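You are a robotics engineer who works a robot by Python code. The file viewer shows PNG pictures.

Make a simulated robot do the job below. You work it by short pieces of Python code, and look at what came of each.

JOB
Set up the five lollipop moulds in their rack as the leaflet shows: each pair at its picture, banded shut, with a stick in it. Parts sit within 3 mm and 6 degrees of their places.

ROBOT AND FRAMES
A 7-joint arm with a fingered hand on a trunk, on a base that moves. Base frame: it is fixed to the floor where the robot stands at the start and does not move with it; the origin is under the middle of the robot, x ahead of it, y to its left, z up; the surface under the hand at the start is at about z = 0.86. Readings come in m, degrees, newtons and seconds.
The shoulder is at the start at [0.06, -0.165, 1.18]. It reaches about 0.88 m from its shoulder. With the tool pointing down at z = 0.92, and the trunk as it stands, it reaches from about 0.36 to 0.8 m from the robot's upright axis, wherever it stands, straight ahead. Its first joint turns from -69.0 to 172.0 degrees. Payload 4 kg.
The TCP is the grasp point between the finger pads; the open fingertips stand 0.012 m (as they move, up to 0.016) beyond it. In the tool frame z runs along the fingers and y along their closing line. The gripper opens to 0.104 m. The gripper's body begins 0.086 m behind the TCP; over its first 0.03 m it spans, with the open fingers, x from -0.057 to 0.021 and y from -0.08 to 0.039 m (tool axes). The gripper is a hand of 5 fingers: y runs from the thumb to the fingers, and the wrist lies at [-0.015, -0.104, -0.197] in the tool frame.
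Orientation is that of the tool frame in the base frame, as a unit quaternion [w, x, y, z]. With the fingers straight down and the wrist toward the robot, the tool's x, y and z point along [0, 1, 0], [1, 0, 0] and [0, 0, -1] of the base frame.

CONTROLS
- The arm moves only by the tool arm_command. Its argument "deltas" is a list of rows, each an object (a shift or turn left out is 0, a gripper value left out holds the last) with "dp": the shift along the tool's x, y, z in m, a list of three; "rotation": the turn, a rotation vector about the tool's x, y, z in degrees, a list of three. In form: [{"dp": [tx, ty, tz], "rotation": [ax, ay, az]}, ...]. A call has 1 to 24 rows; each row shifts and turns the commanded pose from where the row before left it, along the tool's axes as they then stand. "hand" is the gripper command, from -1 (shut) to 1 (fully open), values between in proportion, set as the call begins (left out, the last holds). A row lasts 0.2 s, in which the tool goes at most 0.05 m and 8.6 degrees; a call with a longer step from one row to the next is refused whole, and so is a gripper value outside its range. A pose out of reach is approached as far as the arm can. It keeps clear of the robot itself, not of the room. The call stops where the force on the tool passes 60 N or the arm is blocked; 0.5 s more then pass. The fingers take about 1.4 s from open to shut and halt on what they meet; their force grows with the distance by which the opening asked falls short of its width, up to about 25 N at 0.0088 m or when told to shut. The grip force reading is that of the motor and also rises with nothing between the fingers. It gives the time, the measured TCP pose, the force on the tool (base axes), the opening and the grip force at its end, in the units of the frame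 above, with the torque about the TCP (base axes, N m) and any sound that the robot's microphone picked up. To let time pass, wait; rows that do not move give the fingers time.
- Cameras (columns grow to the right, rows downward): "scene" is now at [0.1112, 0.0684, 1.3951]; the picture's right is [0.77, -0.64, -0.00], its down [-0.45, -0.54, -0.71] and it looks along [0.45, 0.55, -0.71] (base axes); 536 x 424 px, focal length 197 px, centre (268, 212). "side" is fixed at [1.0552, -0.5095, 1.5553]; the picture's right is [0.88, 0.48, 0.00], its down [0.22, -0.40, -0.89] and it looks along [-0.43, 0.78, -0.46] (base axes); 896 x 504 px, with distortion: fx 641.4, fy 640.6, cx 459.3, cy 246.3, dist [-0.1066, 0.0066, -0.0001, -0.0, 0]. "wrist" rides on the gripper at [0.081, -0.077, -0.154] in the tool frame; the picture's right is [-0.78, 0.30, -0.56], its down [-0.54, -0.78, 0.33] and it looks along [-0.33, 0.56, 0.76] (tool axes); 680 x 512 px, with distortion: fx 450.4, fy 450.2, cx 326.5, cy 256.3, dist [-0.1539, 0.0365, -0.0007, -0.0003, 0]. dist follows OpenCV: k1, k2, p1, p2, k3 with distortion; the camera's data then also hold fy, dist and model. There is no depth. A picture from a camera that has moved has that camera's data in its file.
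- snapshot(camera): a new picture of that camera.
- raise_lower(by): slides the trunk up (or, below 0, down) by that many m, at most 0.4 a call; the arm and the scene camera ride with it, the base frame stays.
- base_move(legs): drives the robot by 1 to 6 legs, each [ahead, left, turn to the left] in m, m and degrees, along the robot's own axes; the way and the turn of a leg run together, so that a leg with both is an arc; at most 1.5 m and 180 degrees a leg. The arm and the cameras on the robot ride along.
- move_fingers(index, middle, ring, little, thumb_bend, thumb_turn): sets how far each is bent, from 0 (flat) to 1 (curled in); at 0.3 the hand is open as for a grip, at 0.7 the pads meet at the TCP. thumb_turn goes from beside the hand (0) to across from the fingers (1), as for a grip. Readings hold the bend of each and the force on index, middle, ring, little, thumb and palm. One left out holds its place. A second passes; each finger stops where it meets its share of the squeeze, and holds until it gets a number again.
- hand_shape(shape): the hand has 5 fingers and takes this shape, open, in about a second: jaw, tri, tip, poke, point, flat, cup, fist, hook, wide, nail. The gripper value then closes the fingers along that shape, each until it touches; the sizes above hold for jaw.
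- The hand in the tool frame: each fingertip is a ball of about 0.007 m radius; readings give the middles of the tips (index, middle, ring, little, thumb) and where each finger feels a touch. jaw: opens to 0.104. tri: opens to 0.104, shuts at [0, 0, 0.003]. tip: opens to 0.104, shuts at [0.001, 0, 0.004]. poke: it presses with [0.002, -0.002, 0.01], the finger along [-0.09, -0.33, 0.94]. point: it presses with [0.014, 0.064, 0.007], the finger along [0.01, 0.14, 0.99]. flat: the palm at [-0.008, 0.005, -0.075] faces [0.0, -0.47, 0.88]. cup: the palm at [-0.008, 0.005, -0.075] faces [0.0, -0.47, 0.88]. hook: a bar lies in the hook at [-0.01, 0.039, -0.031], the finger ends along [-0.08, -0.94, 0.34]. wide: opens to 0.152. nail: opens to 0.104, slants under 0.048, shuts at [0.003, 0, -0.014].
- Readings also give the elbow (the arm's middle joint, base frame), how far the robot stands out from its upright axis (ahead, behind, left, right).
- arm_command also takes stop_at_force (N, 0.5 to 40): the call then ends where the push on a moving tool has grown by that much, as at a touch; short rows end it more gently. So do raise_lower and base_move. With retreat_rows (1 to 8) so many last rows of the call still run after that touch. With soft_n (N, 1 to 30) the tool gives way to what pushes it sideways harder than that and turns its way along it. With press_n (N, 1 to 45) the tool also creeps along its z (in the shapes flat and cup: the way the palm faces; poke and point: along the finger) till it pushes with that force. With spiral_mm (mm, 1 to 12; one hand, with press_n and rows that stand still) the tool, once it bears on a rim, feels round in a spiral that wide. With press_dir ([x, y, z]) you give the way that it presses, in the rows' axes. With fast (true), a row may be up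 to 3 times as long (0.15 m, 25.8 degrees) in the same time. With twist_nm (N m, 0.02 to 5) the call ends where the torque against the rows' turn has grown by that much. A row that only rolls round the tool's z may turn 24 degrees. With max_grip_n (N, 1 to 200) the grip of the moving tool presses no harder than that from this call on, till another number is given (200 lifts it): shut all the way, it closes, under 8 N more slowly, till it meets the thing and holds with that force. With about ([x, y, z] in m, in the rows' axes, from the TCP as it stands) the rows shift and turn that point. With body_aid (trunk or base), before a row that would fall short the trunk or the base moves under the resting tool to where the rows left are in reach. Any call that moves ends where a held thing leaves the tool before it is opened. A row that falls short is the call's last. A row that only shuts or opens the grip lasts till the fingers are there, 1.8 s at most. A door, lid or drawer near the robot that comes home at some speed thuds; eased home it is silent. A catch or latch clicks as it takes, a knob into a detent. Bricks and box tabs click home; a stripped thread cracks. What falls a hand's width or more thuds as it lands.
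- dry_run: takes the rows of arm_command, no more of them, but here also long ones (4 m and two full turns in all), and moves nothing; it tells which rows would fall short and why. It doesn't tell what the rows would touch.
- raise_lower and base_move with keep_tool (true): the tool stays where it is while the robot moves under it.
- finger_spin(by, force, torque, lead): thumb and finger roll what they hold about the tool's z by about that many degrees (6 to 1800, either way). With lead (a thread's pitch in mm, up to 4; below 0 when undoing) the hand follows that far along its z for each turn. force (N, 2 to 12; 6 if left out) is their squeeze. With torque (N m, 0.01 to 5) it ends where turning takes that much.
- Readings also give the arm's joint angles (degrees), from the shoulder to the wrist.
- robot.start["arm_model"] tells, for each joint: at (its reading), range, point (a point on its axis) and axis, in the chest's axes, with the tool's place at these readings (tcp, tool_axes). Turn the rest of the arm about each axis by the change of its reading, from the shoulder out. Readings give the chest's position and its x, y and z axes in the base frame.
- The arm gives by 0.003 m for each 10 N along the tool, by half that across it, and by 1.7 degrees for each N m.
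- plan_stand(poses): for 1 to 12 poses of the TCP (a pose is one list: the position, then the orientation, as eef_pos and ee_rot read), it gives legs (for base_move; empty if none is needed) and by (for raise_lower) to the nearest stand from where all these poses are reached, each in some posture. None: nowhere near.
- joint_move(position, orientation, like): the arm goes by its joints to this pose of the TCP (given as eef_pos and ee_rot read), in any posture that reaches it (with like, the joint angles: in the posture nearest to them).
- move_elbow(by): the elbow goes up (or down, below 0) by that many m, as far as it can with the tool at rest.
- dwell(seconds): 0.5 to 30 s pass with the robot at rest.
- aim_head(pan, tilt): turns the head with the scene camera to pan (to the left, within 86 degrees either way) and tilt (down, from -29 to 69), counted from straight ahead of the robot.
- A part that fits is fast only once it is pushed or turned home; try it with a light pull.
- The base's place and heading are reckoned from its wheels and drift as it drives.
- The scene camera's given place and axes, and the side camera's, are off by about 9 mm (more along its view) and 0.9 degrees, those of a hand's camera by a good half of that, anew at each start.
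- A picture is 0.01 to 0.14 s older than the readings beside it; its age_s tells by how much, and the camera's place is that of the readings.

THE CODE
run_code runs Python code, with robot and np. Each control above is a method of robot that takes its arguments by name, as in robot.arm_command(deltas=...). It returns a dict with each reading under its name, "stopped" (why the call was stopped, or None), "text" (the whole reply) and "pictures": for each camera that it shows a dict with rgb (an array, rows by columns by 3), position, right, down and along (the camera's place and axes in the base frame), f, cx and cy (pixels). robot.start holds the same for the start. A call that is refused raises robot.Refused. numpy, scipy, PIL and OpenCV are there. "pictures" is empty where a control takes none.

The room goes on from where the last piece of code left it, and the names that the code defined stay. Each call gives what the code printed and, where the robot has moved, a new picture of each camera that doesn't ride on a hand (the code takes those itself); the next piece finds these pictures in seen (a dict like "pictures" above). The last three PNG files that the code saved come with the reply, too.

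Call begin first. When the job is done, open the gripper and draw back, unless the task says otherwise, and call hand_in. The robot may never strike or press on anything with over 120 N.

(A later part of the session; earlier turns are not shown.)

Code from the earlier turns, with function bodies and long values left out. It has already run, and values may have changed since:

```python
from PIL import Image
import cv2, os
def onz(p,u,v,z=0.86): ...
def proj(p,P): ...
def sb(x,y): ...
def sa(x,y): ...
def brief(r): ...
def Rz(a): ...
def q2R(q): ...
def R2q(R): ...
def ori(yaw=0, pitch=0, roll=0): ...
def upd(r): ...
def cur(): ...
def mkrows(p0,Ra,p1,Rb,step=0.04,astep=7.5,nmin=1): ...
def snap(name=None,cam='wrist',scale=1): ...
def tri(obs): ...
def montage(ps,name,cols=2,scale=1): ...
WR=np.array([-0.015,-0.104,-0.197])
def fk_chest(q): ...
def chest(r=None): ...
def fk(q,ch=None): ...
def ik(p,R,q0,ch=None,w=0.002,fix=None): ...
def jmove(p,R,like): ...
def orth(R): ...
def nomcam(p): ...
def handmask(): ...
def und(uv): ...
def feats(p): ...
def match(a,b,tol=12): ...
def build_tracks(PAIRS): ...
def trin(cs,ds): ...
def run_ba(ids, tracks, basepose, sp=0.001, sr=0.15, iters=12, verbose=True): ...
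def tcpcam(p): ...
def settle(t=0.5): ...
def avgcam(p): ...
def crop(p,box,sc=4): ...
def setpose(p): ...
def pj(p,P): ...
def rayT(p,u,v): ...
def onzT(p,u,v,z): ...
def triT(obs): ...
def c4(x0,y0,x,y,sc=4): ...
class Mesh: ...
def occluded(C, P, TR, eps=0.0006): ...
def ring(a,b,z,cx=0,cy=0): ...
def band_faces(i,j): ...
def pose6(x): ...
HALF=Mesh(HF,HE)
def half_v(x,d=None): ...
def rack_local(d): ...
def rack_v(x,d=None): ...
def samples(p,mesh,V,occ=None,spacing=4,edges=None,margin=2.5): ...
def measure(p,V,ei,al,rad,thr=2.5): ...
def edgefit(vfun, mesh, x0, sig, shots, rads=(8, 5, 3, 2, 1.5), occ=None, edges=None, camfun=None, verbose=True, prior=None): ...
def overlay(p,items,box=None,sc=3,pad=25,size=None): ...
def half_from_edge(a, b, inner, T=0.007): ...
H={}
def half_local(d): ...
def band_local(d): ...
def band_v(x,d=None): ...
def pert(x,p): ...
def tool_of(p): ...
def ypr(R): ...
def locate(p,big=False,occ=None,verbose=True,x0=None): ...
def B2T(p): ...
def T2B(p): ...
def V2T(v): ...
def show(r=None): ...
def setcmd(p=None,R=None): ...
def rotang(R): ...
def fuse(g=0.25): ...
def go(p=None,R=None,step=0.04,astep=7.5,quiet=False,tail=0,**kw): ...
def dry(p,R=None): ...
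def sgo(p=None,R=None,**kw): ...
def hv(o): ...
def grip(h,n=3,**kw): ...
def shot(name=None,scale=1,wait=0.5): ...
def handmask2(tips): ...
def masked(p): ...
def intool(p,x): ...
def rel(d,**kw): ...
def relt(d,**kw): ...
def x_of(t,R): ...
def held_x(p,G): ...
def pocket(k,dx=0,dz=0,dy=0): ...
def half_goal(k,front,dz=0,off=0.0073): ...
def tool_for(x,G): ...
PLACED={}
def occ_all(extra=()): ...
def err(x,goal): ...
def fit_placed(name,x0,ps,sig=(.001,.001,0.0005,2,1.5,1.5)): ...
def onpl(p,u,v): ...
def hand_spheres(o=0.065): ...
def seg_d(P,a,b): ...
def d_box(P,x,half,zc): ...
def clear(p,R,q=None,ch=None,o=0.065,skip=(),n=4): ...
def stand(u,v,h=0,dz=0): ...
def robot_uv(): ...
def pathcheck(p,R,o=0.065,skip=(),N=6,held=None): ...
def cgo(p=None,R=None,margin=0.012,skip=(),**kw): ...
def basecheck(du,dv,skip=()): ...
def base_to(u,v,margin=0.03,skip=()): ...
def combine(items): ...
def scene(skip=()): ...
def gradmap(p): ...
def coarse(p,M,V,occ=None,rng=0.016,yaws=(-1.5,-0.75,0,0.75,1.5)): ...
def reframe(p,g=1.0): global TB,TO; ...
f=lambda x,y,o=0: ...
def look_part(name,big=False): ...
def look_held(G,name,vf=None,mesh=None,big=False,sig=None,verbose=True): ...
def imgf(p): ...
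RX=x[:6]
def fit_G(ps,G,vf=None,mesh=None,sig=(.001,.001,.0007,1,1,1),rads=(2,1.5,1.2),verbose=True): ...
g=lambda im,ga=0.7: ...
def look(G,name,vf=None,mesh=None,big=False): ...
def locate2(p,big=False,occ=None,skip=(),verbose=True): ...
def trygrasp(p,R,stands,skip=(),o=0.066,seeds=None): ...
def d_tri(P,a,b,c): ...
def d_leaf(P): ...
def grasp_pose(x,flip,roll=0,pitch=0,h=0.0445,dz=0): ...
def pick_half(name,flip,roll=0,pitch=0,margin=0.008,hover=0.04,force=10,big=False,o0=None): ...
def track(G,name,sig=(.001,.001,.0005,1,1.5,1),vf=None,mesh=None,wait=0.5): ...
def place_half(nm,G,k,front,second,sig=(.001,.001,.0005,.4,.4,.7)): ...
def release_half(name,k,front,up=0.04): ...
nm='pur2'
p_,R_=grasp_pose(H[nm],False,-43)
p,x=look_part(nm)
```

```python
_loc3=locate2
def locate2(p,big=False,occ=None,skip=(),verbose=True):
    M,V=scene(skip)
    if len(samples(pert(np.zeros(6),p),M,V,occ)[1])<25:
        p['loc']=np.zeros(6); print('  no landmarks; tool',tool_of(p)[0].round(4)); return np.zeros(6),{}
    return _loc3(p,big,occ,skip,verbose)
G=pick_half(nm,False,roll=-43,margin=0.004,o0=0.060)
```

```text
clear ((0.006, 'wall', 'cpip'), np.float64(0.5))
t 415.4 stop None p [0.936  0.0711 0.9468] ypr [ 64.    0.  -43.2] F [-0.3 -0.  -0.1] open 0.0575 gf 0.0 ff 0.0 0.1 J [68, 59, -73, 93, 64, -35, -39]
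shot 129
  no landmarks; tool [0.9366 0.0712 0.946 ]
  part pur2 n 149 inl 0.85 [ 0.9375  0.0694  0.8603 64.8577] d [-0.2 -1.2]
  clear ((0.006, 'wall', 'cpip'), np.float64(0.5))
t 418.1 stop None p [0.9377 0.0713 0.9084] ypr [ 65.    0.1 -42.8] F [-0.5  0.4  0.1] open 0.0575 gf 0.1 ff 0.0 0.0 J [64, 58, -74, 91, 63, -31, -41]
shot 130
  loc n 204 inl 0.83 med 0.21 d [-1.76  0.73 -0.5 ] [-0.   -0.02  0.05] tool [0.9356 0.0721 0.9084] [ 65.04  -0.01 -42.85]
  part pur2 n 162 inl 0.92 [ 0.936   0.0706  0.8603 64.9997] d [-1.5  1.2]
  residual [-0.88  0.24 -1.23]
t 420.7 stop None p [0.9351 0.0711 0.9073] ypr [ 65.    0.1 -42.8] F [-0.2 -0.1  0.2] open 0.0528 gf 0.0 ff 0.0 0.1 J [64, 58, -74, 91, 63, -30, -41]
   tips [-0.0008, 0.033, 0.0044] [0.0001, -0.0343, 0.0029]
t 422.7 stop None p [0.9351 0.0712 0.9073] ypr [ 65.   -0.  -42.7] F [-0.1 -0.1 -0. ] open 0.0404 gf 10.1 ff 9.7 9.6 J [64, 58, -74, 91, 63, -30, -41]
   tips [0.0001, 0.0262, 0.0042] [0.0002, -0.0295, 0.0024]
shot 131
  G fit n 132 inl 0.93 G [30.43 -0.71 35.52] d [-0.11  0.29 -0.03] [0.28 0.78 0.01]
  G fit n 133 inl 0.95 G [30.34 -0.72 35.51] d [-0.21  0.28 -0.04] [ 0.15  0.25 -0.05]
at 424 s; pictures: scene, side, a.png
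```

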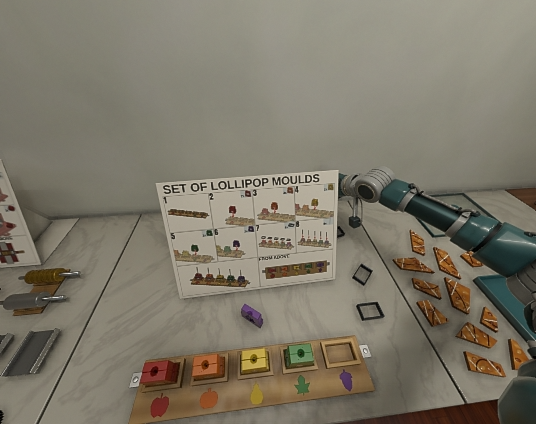

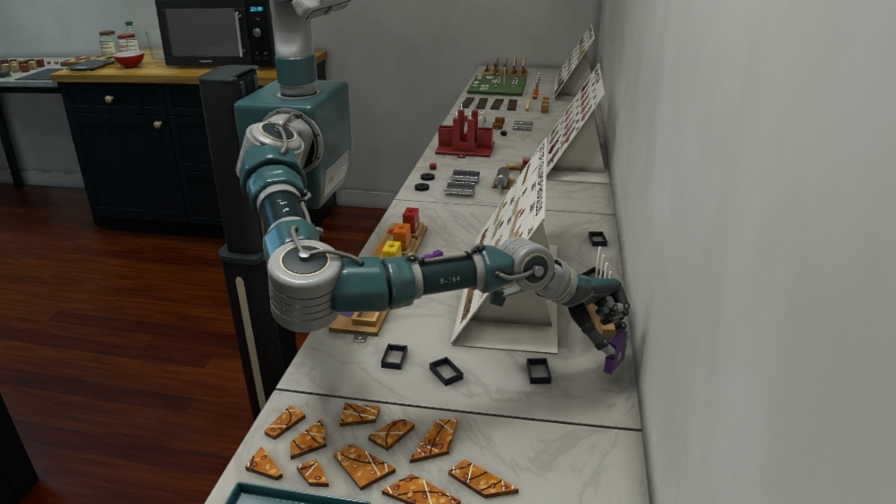

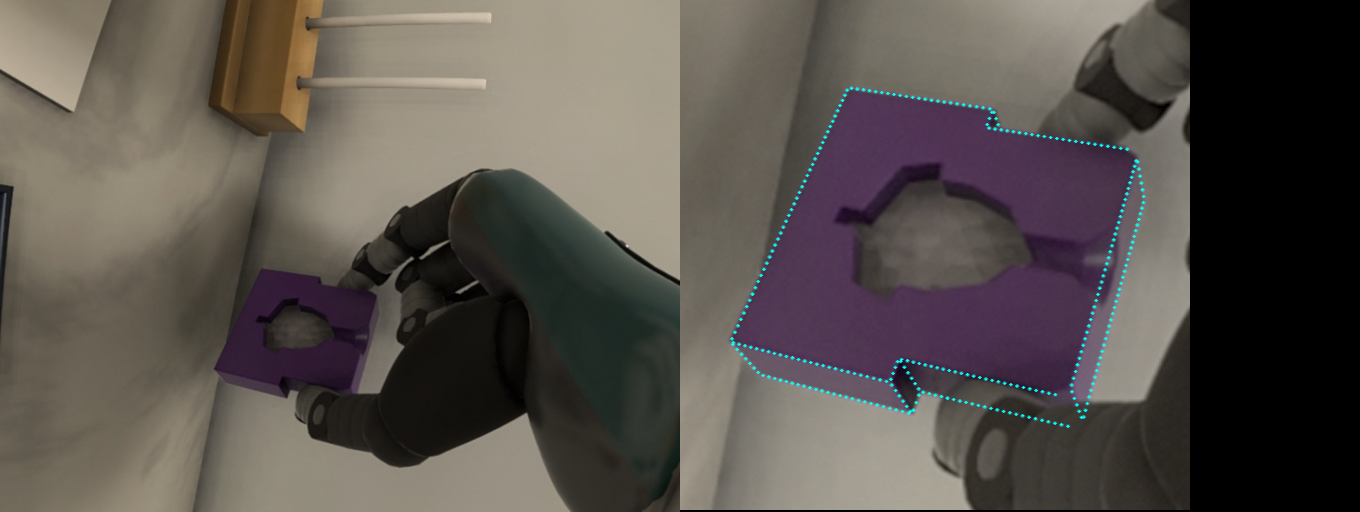

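```python
r=cgo([0.90,0.04,1.0],skip=(nm,),step=0.02,margin=0.004)
r=cgo([0.80,-0.02,1.04],ori(75,roll=-35),skip=(nm,),step=0.03)
r=base_to(0.01,0.42,skip=(nm,))
r=cgo([0.49,0.15,1.02],ori(91,roll=-43),skip=(nm,),step=0.03)
p,x=look(G,nm,big=True)
p=place_half(nm,G,4,False,False)
```

```text
clear ((0.02, 'wall', 'cpip'), np.float64(0.33))
t 425.8 stop None p [0.9003 0.038  0.9995] ypr [ 65.1  -0.  -42.8] F [ 0.2  0.2 -0.6] open 0.0401 gf 10.4 ff 9.7 9.7 J [70, 68, -70, 100, 74, -40, -46]
  clear ((0.053, 'leaf', 'palm'), np.float64(0.2))
t 427.3 stop None p [ 0.8012 -0.0192  1.0393] ypr [ 75.    0.  -35.1] F [-0.  -0.1 -0.8] open 0.0401 gf 9.7 ff 9.7 9.6 J [70, 85, -63, 104, 108, -51, -74]
  base clear (0.07, 'leaf', 'ipip')
t 430.6 stop None p [0.5501 0.07   1.0411] ypr [ 75.    0.  -35.1] F [ 0.1 -0.1 -0.7] open 0.0401 gf 10.3 ff 9.5 9.7 J [70, 85, -63, 104, 108, -51, -74]
  robot [ 0.0111  0.4219 -0.7081]
  clear ((0.093, 'grn1', 'itip'), np.float64(1.0))
t 431.9 stop None p [0.489  0.1493 1.0195] ypr [ 91.1   0.1 -43. ] F [-0.4  0.4 -1.5] open 0.0401 gf 9.7 ff 9.7 9.7 J [64, 92, -66, 121, 117, -39, -92]
shot 132
  loc n 1156 inl 0.91 med 0.22 d [ 1.78 -0.92 -0.38] [ 0.13  0.03 -0.1 ] tool [0.491  0.1482 1.0193] [ 90.99  -0.1  -42.89]
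  clear ((0.062, 'grn1', 'itip'), np.float64(1.0))
t 433.8 stop None p [0.4902 0.165  0.9955] ypr [ 90.9  -0.  -43.4] F [ 0.2 -0.4 -0.7] open 0.0401 gf 9.8 ff 9.6 9.7 J [61, 91, -68, 123, 113, -34, -90]
shot 133
  loc n 1108 inl 0.90 med 0.20 d [-0.54 -0.4  -1.22] [0.1  0.05 0.02] tool [0.4889 0.1648 0.9946] [ 90.96  -0.13 -43.31]
  track n 136 inl 0.95 d [ 0.12 -0.1   0.  ] [ 0.26 -0.07  0.19]
   (array([ 9.06, -0.96, 75.62]), array([-0.07, -0.13, -0.28]))
shot 134
  loc n 928 inl 0.90 med 0.27 d [-0.3   0.54 -0.81] [0.11 0.05 0.07] tool [0.4878 0.1666 0.937 ] [ 90.97  -0.11 -43.33]
  track n 132 inl 0.90 d [ 0.03 -0.47 -0.14] [-0.    0.1  -0.17]
   (array([ 7.82,  0.27, 18.1 ]), array([-0.21, -0.05, -0.14]))
shot 135
  loc n 924 inl 0.90 med 0.27 d [-0.48 -0.24  0.01] [0.05 0.01 0.06] tool [0.488  0.1665 0.9359] [ 91.23  -0.28 -43.22]
   (array([ 7.87,  0.31, 17.03]), array([-0.04,  0.06,  0.12]))
shot 136
  loc n 837 inl 0.90 med 0.29 d [-0.76  0.59  0.5 ] [0.02 0.06 0.  ] tool [0.4866 0.1656 0.924 ] [ 91.24  -0.27 -43.18]
   (array([ 6.42, -0.59,  5.16]), array([-0.04,  0.1 ,  0.13]))
shot 137
  loc n 821 inl 0.88 med 0.30 d [-1.19 -0.02 -0.42] [0.05 0.06 0.05] tool [0.4873 0.1664 0.9182] [ 91.24  -0.18 -43.19]
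   (array([ 7.18,  0.1 , -0.62]), array([-0.13,  0.09,  0.13]))
t 444.9 stop None p [0.4882 0.1665 0.9182] ypr [ 91.2  -0.3 -43.2] F [-0.   0.1  0.7] open 0.044 gf 0.1 ff 0.0 0.2 J [54, 88, -74, 120, 114, -24, -100]
   tips [0.0002, 0.0289, 0.0043] [-0.0003, -0.0311, 0.0033]
t 445.8 stop None p [0.4882 0.1665 0.9184] ypr [ 91.2  -0.3 -43.2] F [-0.   0.1  0.3] open 0.0581 gf 0.1 ff 0.0 0.1 J [54, 88, -74, 120, 114, -24, -100]
   tips [-0.0001, 0.0352, 0.0041] [0.0002, -0.0357, 0.003]
shot 138
  loc n 981 inl 0.88 med 0.28 d [-0.54 -0.17 -0.22] [ 0.06 -0.01  0.03] tool [0.4869 0.1656 0.9582] [ 91.23  -0.26 -43.24]
  placed pur2 n 138 inl 0.91 (array([7.17, 0.44, 0.28]), array([ 0.06, -0.  ,  0.12]))
at 448 s; pictures: scene, side, c.png, a.png
```

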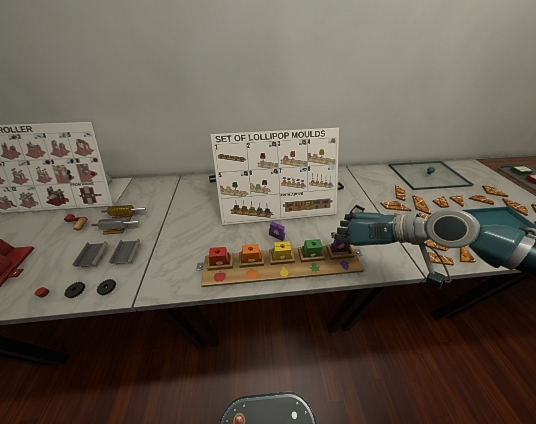

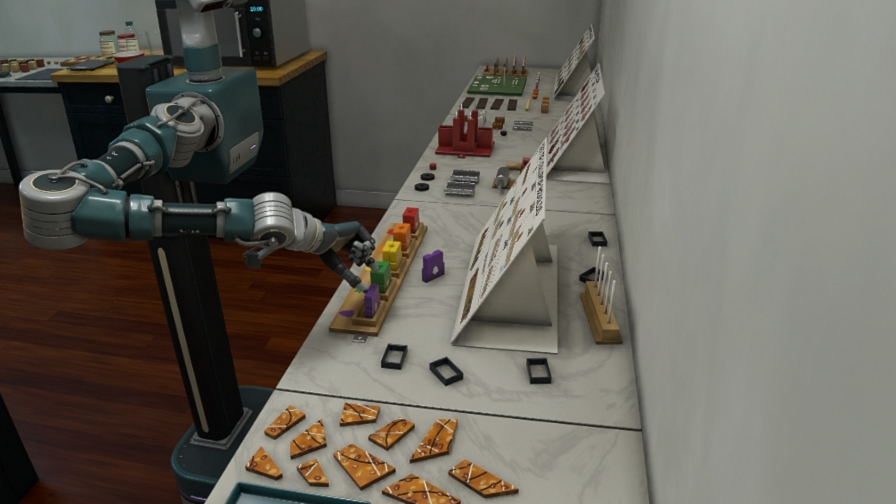

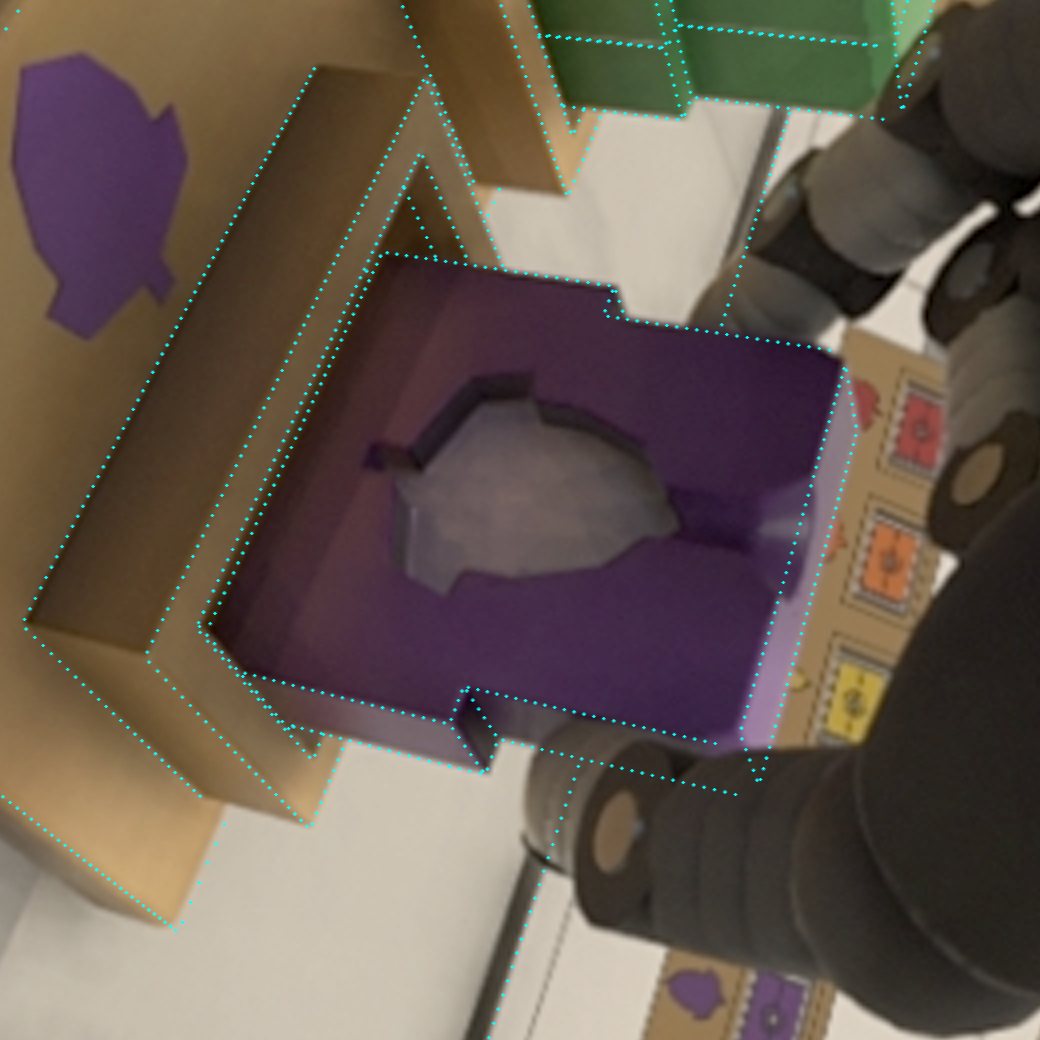

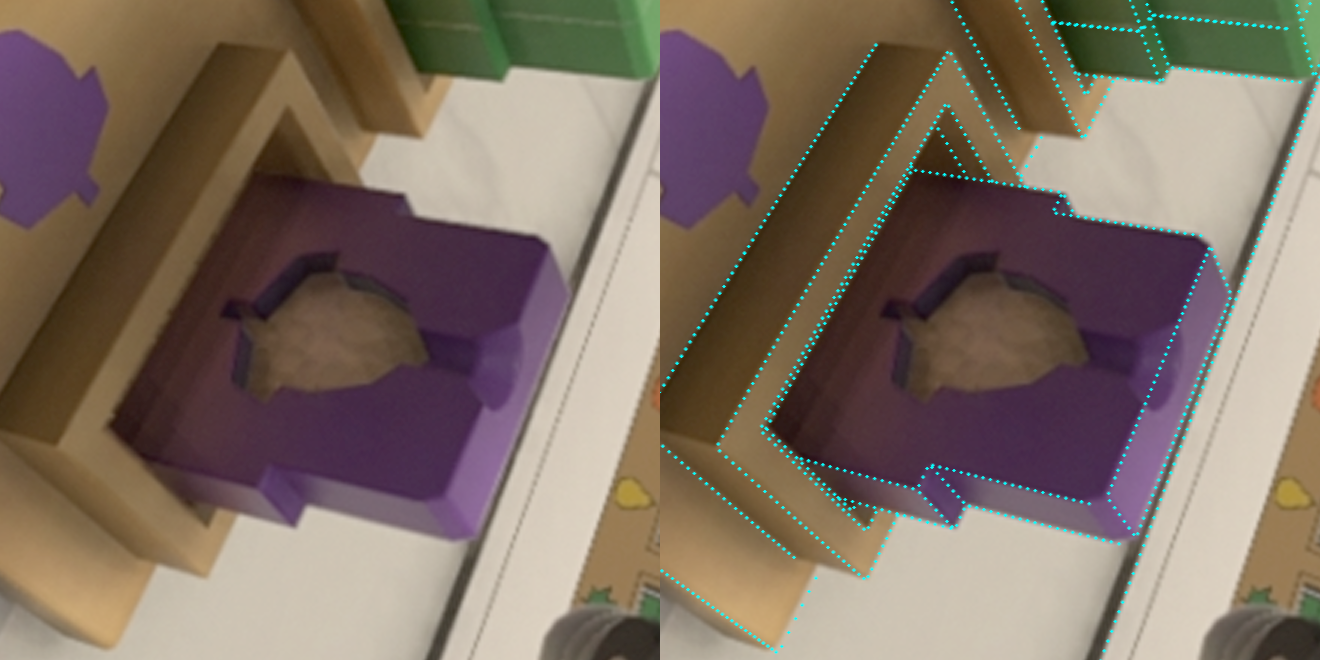

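```python
r=cgo([0.49,0.16,1.03],margin=0.005)
nm='pur1'
p_,R_=grasp_pose(H[nm],False,0)
r=cgo([0.565,0.34,1.02],R_)
G=pick_half(nm,False)
os.replace('a.png','b.png')
r=cgo([0.56,0.34,1.03],skip=(nm,),step=0.02)
r=cgo([0.50,0.20,1.03],ori(-10),skip=(nm,),step=0.03,astep=6)
r=cgo([0.475,0.165,1.02],ori(-89),skip=(nm,),step=0.03,astep=6)
p,x,G=track(G,nm,(.001,.001,.0005,.4,.4,.7))
Image.fromarray(overlay(p,[(HALF,half_v(x)),scene((nm,))],box=(0,0,680,512),sc=2)).save('a.png')
```

```text
clear ((0.041, 'pur2', 'itip'), np.float64(0.33))
t 448.8 stop None p [0.4904 0.1603 1.0303] ypr [ 91.2  -0.2 -43.2] F [ 0.6  0.1 -0.1] open 0.0582 gf 0.0 ff 0.1 0.1 J [62, 92, -62, 122, 115, -39, -88]
  clear ((0.084, 'pur2', 'ttip'), np.float64(0.43))
t 450.8 stop None p [0.5666 0.3401 1.0204] ypr [54.6  0.2 -0.1] F [-0.4 -0.6  0.5] open 0.0582 gf 0.0 ff 0.1 0.0 J [80, 48, -70, 103, 87, -67, -2]
t 451.5 stop None p [0.5665 0.3396 1.0204] ypr [54.6 -0.  -0.2] F [ 0.1 -0.1  0.2] open 0.068 gf 0.0 ff 0.1 0.0 J [80, 48, -70, 103, 86, -67, -2]
   tips [-0.0001, 0.0392, 0.0038] [0.0005, -0.0398, 0.0033]
  clear ((0.044, 'yel2', 'ttip'), np.float64(1.0))
t 452.6 stop None p [0.571  0.3493 0.9484] ypr [54.6 -0.  -0.1] F [ 0.6 -0.2 -0.1] open 0.068 gf 0.0 ff 0.0 0.0 J [72, 46, -72, 102, 80, -60, -3]
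shot 139
  loc n 1329 inl 0.77 med 0.32 d [-1.21  0.38 -0.21] [ 0.11 -0.02  0.08] tool [0.5703 0.3494 0.9486] [54.65 -0.1  -0.19]
  part pur1 n 115 inl 0.91 [ 0.5682  0.3488  0.8603 54.7935] d [-0.1  0.2]
  clear ((0.035, 'table', 'itip'), np.float64(1.0))
t 455.0 stop None p [0.57   0.3501 0.9082] ypr [54.6  0.1 -0.1] F [-0.1  1.  -0.3] open 0.068 gf 0.0 ff 0.0 0.0 J [68, 46, -73, 101, 77, -56, -4]
shot 140
  loc n 1240 inl 0.77 med 0.31 d [-0.68 -0.43 -0.65] [ 0.03 -0.1   0.03] tool [0.5688 0.3501 0.908 ] [54.6  -0.04 -0.23]
  part pur1 n 135 inl 0.95 [ 0.5681  0.3487  0.8603 54.6633] d [-0.1 -0.1]
  residual [ 0.06 -0.76 -0.25]
t 457.4 stop None p [0.5696 0.3498 0.9066] ypr [54.6  0.3  0.3] F [ 0.   0.1 -0.1] open 0.0531 gf 0.0 ff 0.1 0.0 J [68, 46, -73, 100, 78, -56, -4]
   tips [-0.0001, 0.0343, 0.0036] [0.0005, -0.0351, 0.0035]
t 459.5 stop None p [0.5697 0.3497 0.9065] ypr [54.6  0.2  0.3] F [ 0.1  0.2 -0.2] open 0.0406 gf 10.0 ff 9.3 9.2 J [68, 46, -73, 100, 78, -56, -4]
   tips [0.0007, 0.027, 0.0045] [0.0, -0.0296, 0.0036]
shot 141
  G fit n 101 inl 0.92 G [-0.53 -1.   46.73] d [-0.73 -0.   -0.77] [ 0.37 -0.54 -0.45]
  G fit n 99 inl 0.85 G [-0.68 -0.75 47.22] d [-0.88  0.25 -0.28] [ 0.28 -0.35 -0.43]
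  clear ((0.054, 'yel2', 'ttip'), np.float64(0.25))
t 462.6 stop None p [0.5622 0.3404 1.0294] ypr [54.6  0.3  0.3] F [-0.4 -0.6 -0.7] open 0.0406 gf 9.9 ff 9.1 9.0 J [80, 48, -69, 103, 87, -68, -1]
  clear ((0.089, 'grn1', 'ttip'), np.float64(0.5))
t 465.2 stop None p [0.5022 0.1988 1.0291] ypr [-9.9  0.2  0.3] F [-0.5 -0.2 -0.3] open 0.0406 gf 10.2 ff 9.1 9.1 J [83, 67, -71, 127, 61, -87, 67]
  clear ((0.078, 'pur2', 'itip'), np.float64(1.0))
t 468.4 stop None p [0.4751 0.1664 1.0191] ypr [-89.    0.3  -0.2] F [ 0.5 -0.1 -1.2] open 0.0406 gf 10.1 ff 9.0 9.0 J [111, 51, -108, 115, 82, -115, 147]
shot 142
  loc n 713 inl 0.86 med 0.24 d [-0.13 -1.41  0.03] [-0.01  0.23  0.13] tool [0.4755 0.1644 1.0194] [-88.98   0.3   -0.46]
  track n 99 inl 0.90 d [ 0.27 -0.12 -0.2 ] [ 0.06 -0.02 -0.14]
at 469 s; pictures: scene, side, b.png, a.png
```

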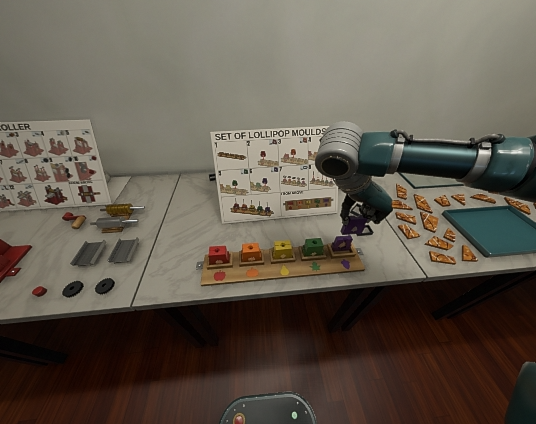

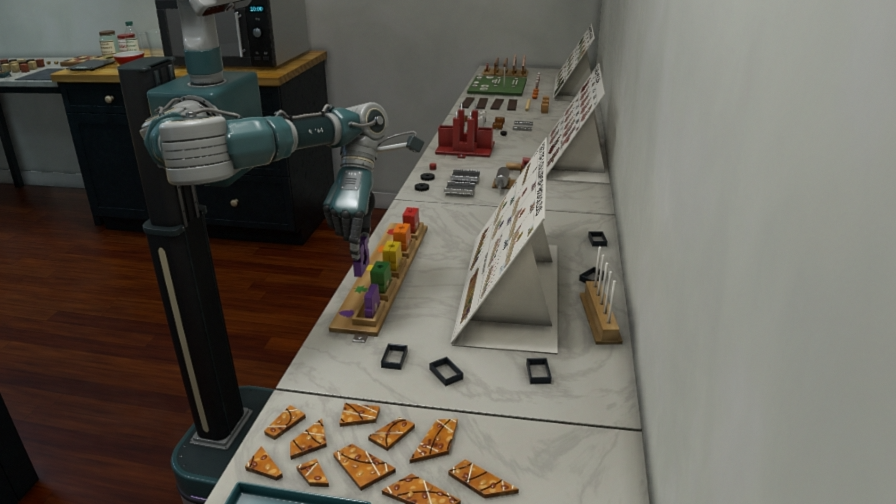

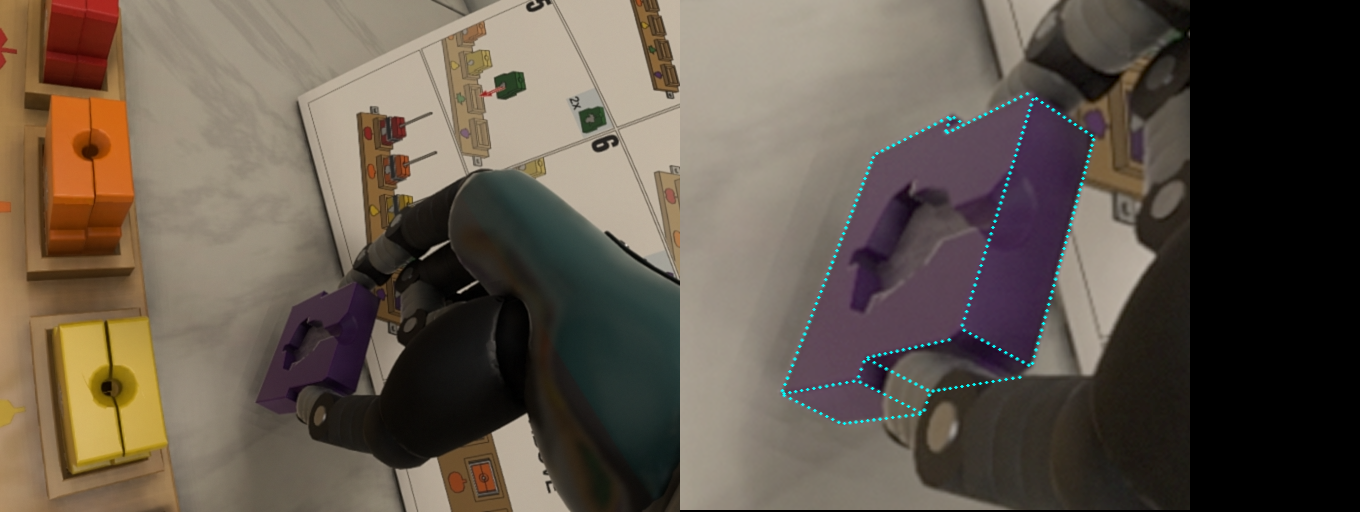

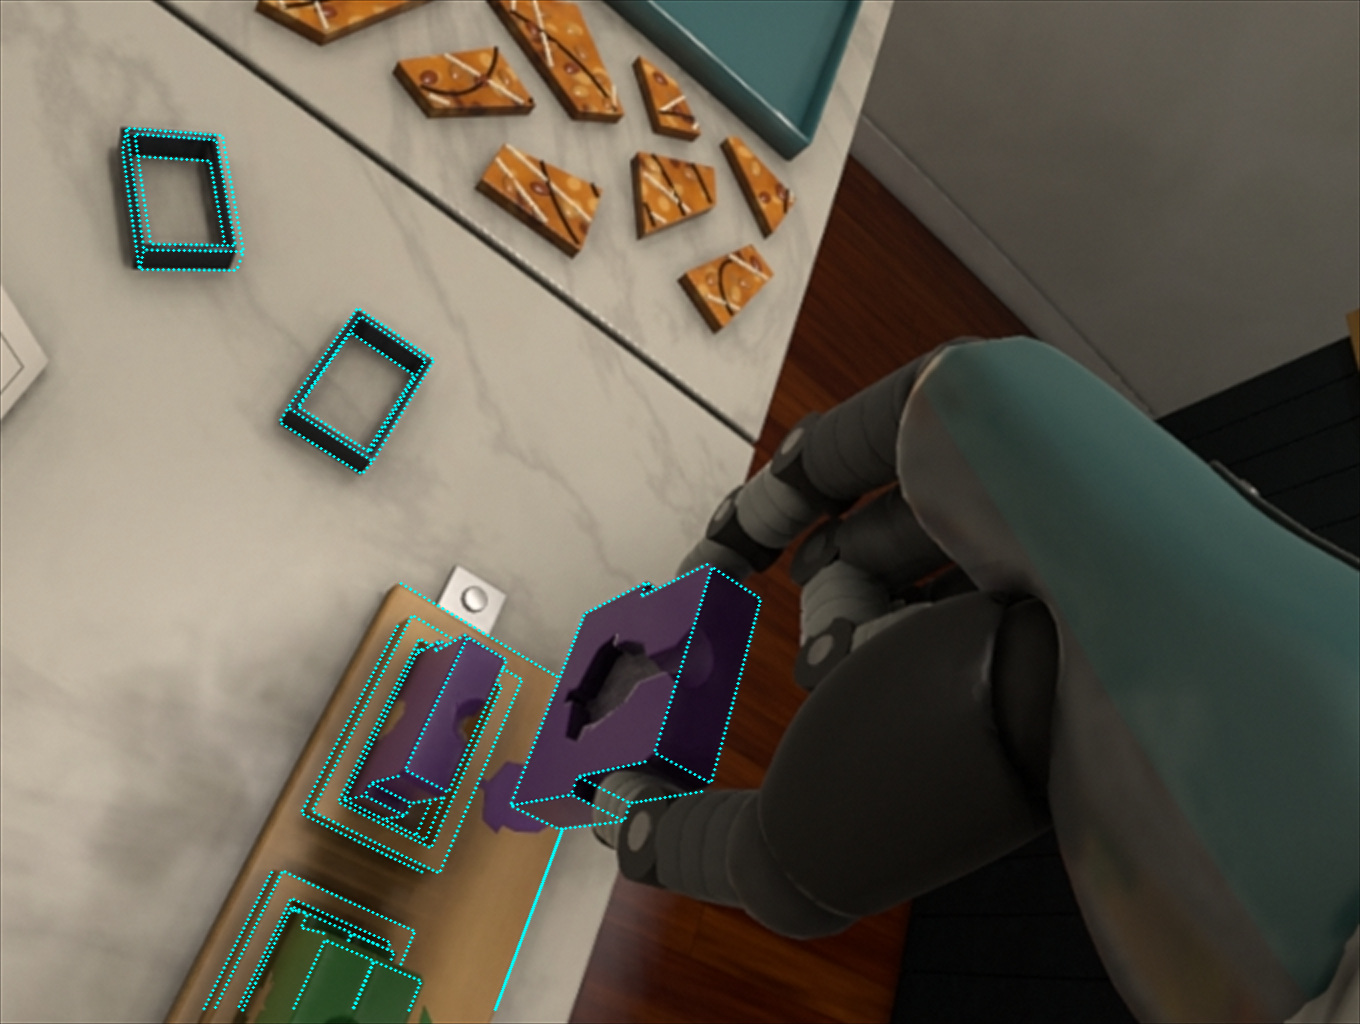

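```python
p=place_half(nm,G,4,True,True)
```

```text
clear ((0.053, 'pur2', 'itip'), np.float64(1.0))
t 469.5 stop None p [0.4738 0.1648 0.9944] ypr [-89.7  -0.5   0.4] F [ 0.3  0.4 -0.7] open 0.0406 gf 9.9 ff 9.0 9.0 J [113, 50, -115, 117, 82, -111, 151]
shot 143
  loc n 676 inl 0.80 med 0.26 d [-2.09 -1.05 -0.6 ] [0.03 0.23 0.12] tool [0.4721 0.1641 0.9944] [-89.77  -0.49   0.14]
  track n 100 inl 0.94 d [ 0.28 -0.32 -0.41] [0.29 0.02 0.18]
   (array([-10.03,   0.37,  75.58]), array([ 0.15,  0.2 , -0.23]))
shot 144
  loc n 677 inl 0.78 med 0.33 d [-1.24 -1.32 -0.54] [-0.01  0.17  0.01] tool [0.472  0.1637 0.9377] [-89.83  -0.46   0.62]
  track n 69 inl 0.86 d [ 0.03 -0.03 -0.02] [0.03 0.   0.01]
   (array([-9.7 ,  0.06, 18.9 ]), array([ 0.2 , -0.28, -0.3 ]))
shot 145
  loc n 645 inl 0.79 med 0.32 d [-0.77  0.44  0.08] [0.01 0.19 0.03] tool [0.4749 0.1636 0.9351] [-89.27  -0.93   0.42]
   (array([-6.95, -0.47, 16.34]), array([-0.27, -0.08,  0.26]))
shot 146
  loc n 609 inl 0.75 med 0.34 d [-0.56 -0.58 -0.17] [-0.02  0.14  0.08] tool [0.4755 0.1643 0.9247] [-89.33  -0.27   0.49]
   (array([-6.35,  0.75,  5.95]), array([ 0.4 , -0.15,  0.2 ]))
t 478.9 stop stopped in row 6: the force on the tool changed by as much as was asked; the commanded pose now lies on the row's line, as far along as the tool got p [0.4756 0.1639 0.9186] ypr [-89.6  -0.5   0.5] F [ 0.1 -0.3 -0.5] open 0.041 gf 10.0 ff 9.5 9.4 J [108, 46, -123, 115, 77, -102, 156]
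shot 147
  loc n 639 inl 0.77 med 0.33 d [-0.42 -0.36  0.12] [-0.07  0.15 -0.08] tool [0.4751 0.1638 0.9193] [-89.82  -0.69   0.33]
   (array([-6.8 , -0.08,  0.47]), array([-0.03,  0.02, -0.3 ]))
t 480.8 stop None p [0.4756 0.164  0.9186] ypr [-89.6  -0.5   0.5] F [0.2 0.  0. ] open 0.0465 gf 0.1 ff 0.1 0.0 J [108, 46, -123, 115, 77, -102, 156]
   tips [0.0001, 0.0299, 0.004] [-0.0001, -0.0317, 0.0033]
t 481.8 stop None p [0.4756 0.164  0.9187] ypr [-89.6  -0.5   0.5] F [ 0.2  0.1 -0.2] open 0.0577 gf 0.0 ff 0.1 0.1 J [108, 46, -123, 115, 77, -102, 156]
   tips [-0.0002, 0.0366, 0.004] [0.0, -0.0374, 0.0029]
shot 148
  loc n 594 inl 0.79 med 0.33 d [-1.1  -0.14  0.17] [-0.04  0.22 -0.04] tool [0.4755 0.1637 0.9591] [-89.75  -0.68   0.29]
  placed pur2 n 82 inl 0.74 (array([7.48, 0.77, 0.4 ]), array([ 0.36, -0.1 , -0.01]))
  placed pur1 n 67 inl 0.96 (array([-7.25, -0.02,  0.12]), array([ 0.61,  0.11, -0.59]))
at 484 s; pictures: scene, side, c.png, a.png
```

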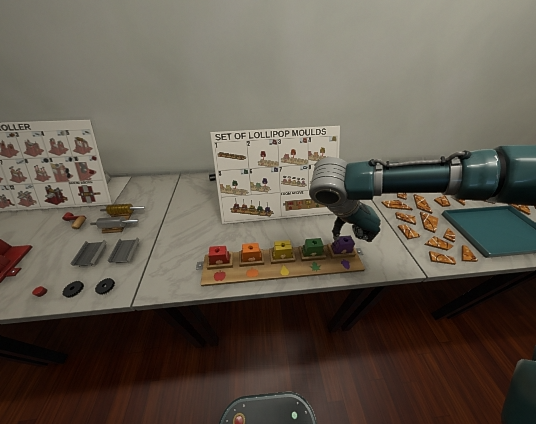

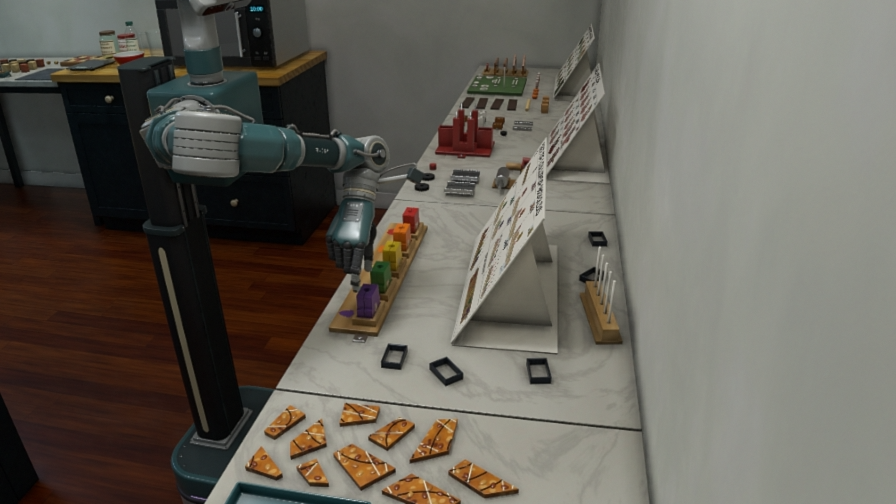

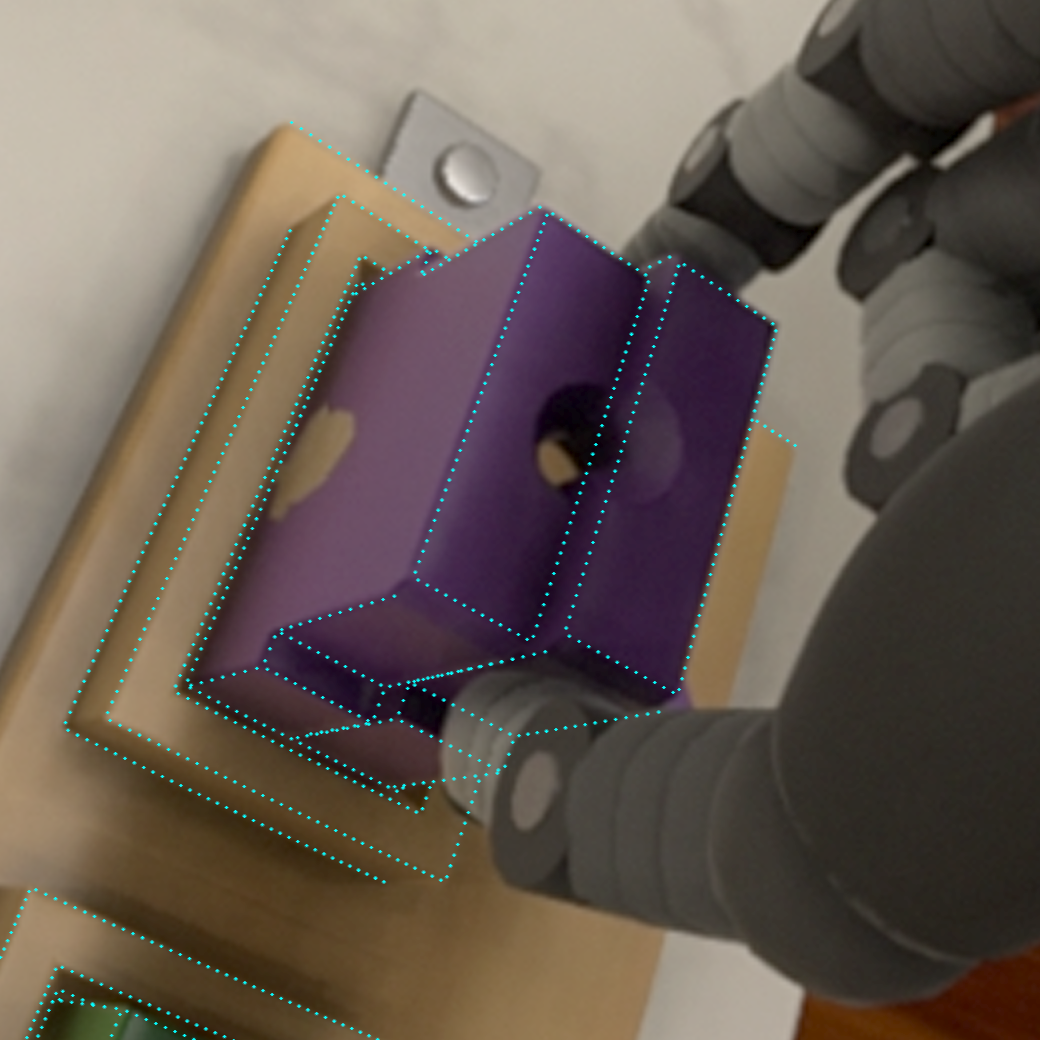

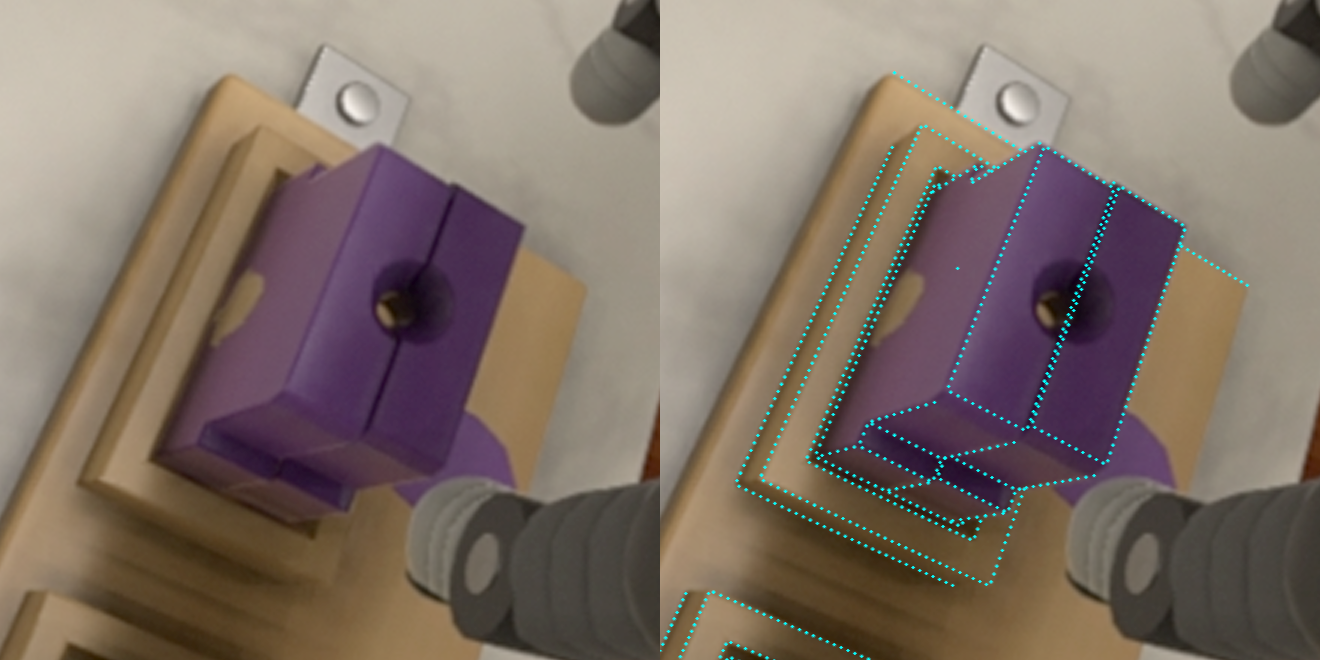

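```python
PAIR={0:('red1','red2'),1:('or2','or1'),2:('yel1','yel2'),3:('grn2','grn1'),4:('pur1','pur2')}
def refit_pair(k,ps,verbose=True):
    for it in range(2):
        for n in PAIR[k]:
            M,V=scene((n,)); x0=PLACED[n].copy(); x0[2]=RX[2]; x0[4:]=0
            x,info=edgefit(lambda x:half_v(x),HALF,x0,(.0007,.0007,0,1,0,0),ps,rads=(2.5,1.5,1.2),occ=V[M.tri],verbose=False); PLACED[n]=x
            if it and verbose: print('  ',n,'n',info['n'],'inl %.2f'%info['inl'],err(x,half_goal(k,n==PAIR[k][0],off=0)))
def squeeze(k):
    R=ori(RX[3]); c=pocket(k,dz=0.040,dy=0.0)
    cgo(c+[0,0,0.05]-R@np.array([0,-0.0005,0.003]),R,skip=PAIR[k],step=0.03)
    p=shot(); locate2(p); setcmd(*tool_of(p))
    r=cgo(c-R@np.array([0,-0.0005,0.003]),R,skip=PAIR[k],step=0.008,stop_at_force=4)
    if r['stopped']: raise RuntimeError('touch')
    p=shot(); locate2(p); setcmd(*tool_of(p)); go(c-R@np.array([0,-0.0005,0.003]),R,quiet=True)
    grip(hv(0.035),n=2); grip(-1,n=5,max_grip_n=4); grip(hv(0.033),n=2); grip(hv(0.046),n=2)
    rel([0,0,0.05],step=0.01,quiet=True)
    p=shot(); locate2(p); setcmd(*tool_of(p)); refit_pair(k,[p])
    c=pj(p,pocket(k,dz=0.03))[0].astype(int); return g(overlay(p,[],box=(c[0]-90,c[1]-90,c[0]+90,c[1]+90),sc=3))
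r=cgo([0.475,0.165,1.0],margin=0.005)
r=cgo([0.48,0.165,1.0],ori(0))
r=grip(hv(0.046),n=2)
ims=[squeeze(4)]
montage(ims,'a.png')
```

```text
clear ((0.038, 'pur1', 'ttip'), np.float64(0.5))
t 484.6 stop None p [0.4743 0.1647 0.9999] ypr [-89.6  -0.5   0.5] F [-0.5 -0.2  0.6] open 0.0577 gf 0.0 ff 0.1 0.0 J [116, 48, -119, 116, 83, -108, 151]
  clear ((0.058, 'pur2', 'itip'), np.float64(0.25))
t 488.0 stop None p [0.4796 0.1654 0.9989] ypr [-0.1 -0.6 -0.3] F [-0.3 -0.3  0.2] open 0.0577 gf 0.1 ff 0.0 0.0 J [127, 77, -126, 130, 64, -63, 59]
t 489.4 stop None p [0.4796 0.1654 0.9988] ypr [-0.3 -0.6 -0.1] F [ 0.2  0.1 -0.1] open 0.044 gf 0.0 ff 0.0 0.1 J [127, 77, -126, 130, 64, -63, 59]
   tips [-0.0002, 0.0288, 0.004] [-0.0002, -0.0298, 0.0026]
  clear ((0.064, 'grn1', 'itip'), np.float64(1.0))
t 491.0 stop None p [0.4833 0.1641 0.9664] ypr [ 0.5 -0.4 -0.1] F [ 0.2 -0.5  0. ] open 0.0443 gf 0.1 ff 0.0 0.0 J [122, 77, -127, 129, 59, -59, 60]
shot 149
  loc n 1119 inl 0.81 med 0.28 d [-1.44  0.42  0.45] [ 0.14 -0.4   0.11] tool [0.4809 0.1652 0.9668] [ 0.61 -0.78 -0.01]
  clear ((0.043, 'table', 'itip'), np.float64(1.0))
t 494.3 stop None p [0.4849 0.1644 0.9127] ypr [1.1 0.2 0.1] F [ 0.2 -0.4  0. ] open 0.0443 gf 0.1 ff 0.1 0.0 J [106, 76, -122, 127, 49, -54, 65]
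shot 150
  loc n 1011 inl 0.83 med 0.25 d [-0.35  0.05 -0.21] [0.12 0.08 0.15] tool [0.4838 0.1646 0.9131] [1.19 0.37 0.18]
t 496.7 stop None p [0.4843 0.1652 0.9156] ypr [ 0.7  0.2 -0.1] F [ 0.  -0.1 -0. ] open 0.0343 gf 0.1 ff 0.1 0.0 J [107, 76, -122, 128, 49, -54, 65]
   tips [-0.0004, 0.0235, 0.0041] [-0.0005, -0.025, 0.0037]
t 502.7 stop None p [0.4842 0.165  0.9156] ypr [ 0.7  0.2 -0.1] F [0.  0.1 0. ] open 0.0245 gf 3.7 ff 3.5 3.8 J [107, 76, -122, 128, 49, -55, 65]
   tips [0.0012, 0.0189, 0.0043] [0.0001, -0.0196, 0.0037]
t 504.2 stop None p [0.4843 0.1652 0.9156] ypr [ 0.7  0.2 -0.1] F [-0.3 -0.1 -0. ] open 0.0314 gf 0.1 ff 0.1 0.0 J [107, 76, -122, 128, 49, -54, 65]
   tips [-0.0002, 0.0229, 0.004] [0.0008, -0.0235, 0.0034]
t 505.2 stop None p [0.4843 0.1652 0.9156] ypr [ 0.7  0.2 -0.1] F [-0.3 -0.2 -0. ] open 0.0441 gf 0.1 ff 0.1 0.1 J [107, 76, -122, 128, 49, -54, 65]
   tips [0.0001, 0.0304, 0.004] [0.0009, -0.0296, 0.0031]
shot 151
  loc n 1137 inl 0.85 med 0.20 d [-1.33 -1.06  0.03] [0.01 0.05 0.04] tool [0.4819 0.1661 0.9653] [ 0.77  0.22 -0.12]
   pur1 n 59 inl 0.78 (array([-6.86, -0.24,  0.  ]), array([ 0.  ,  0.  , -0.25]))
   pur2 n 69 inl 0.86 (array([6.93, 0.63, 0.  ]), array([ 0.  ,  0.  , -0.54]))
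at 507 s; pictures: scene, side, a.png
```

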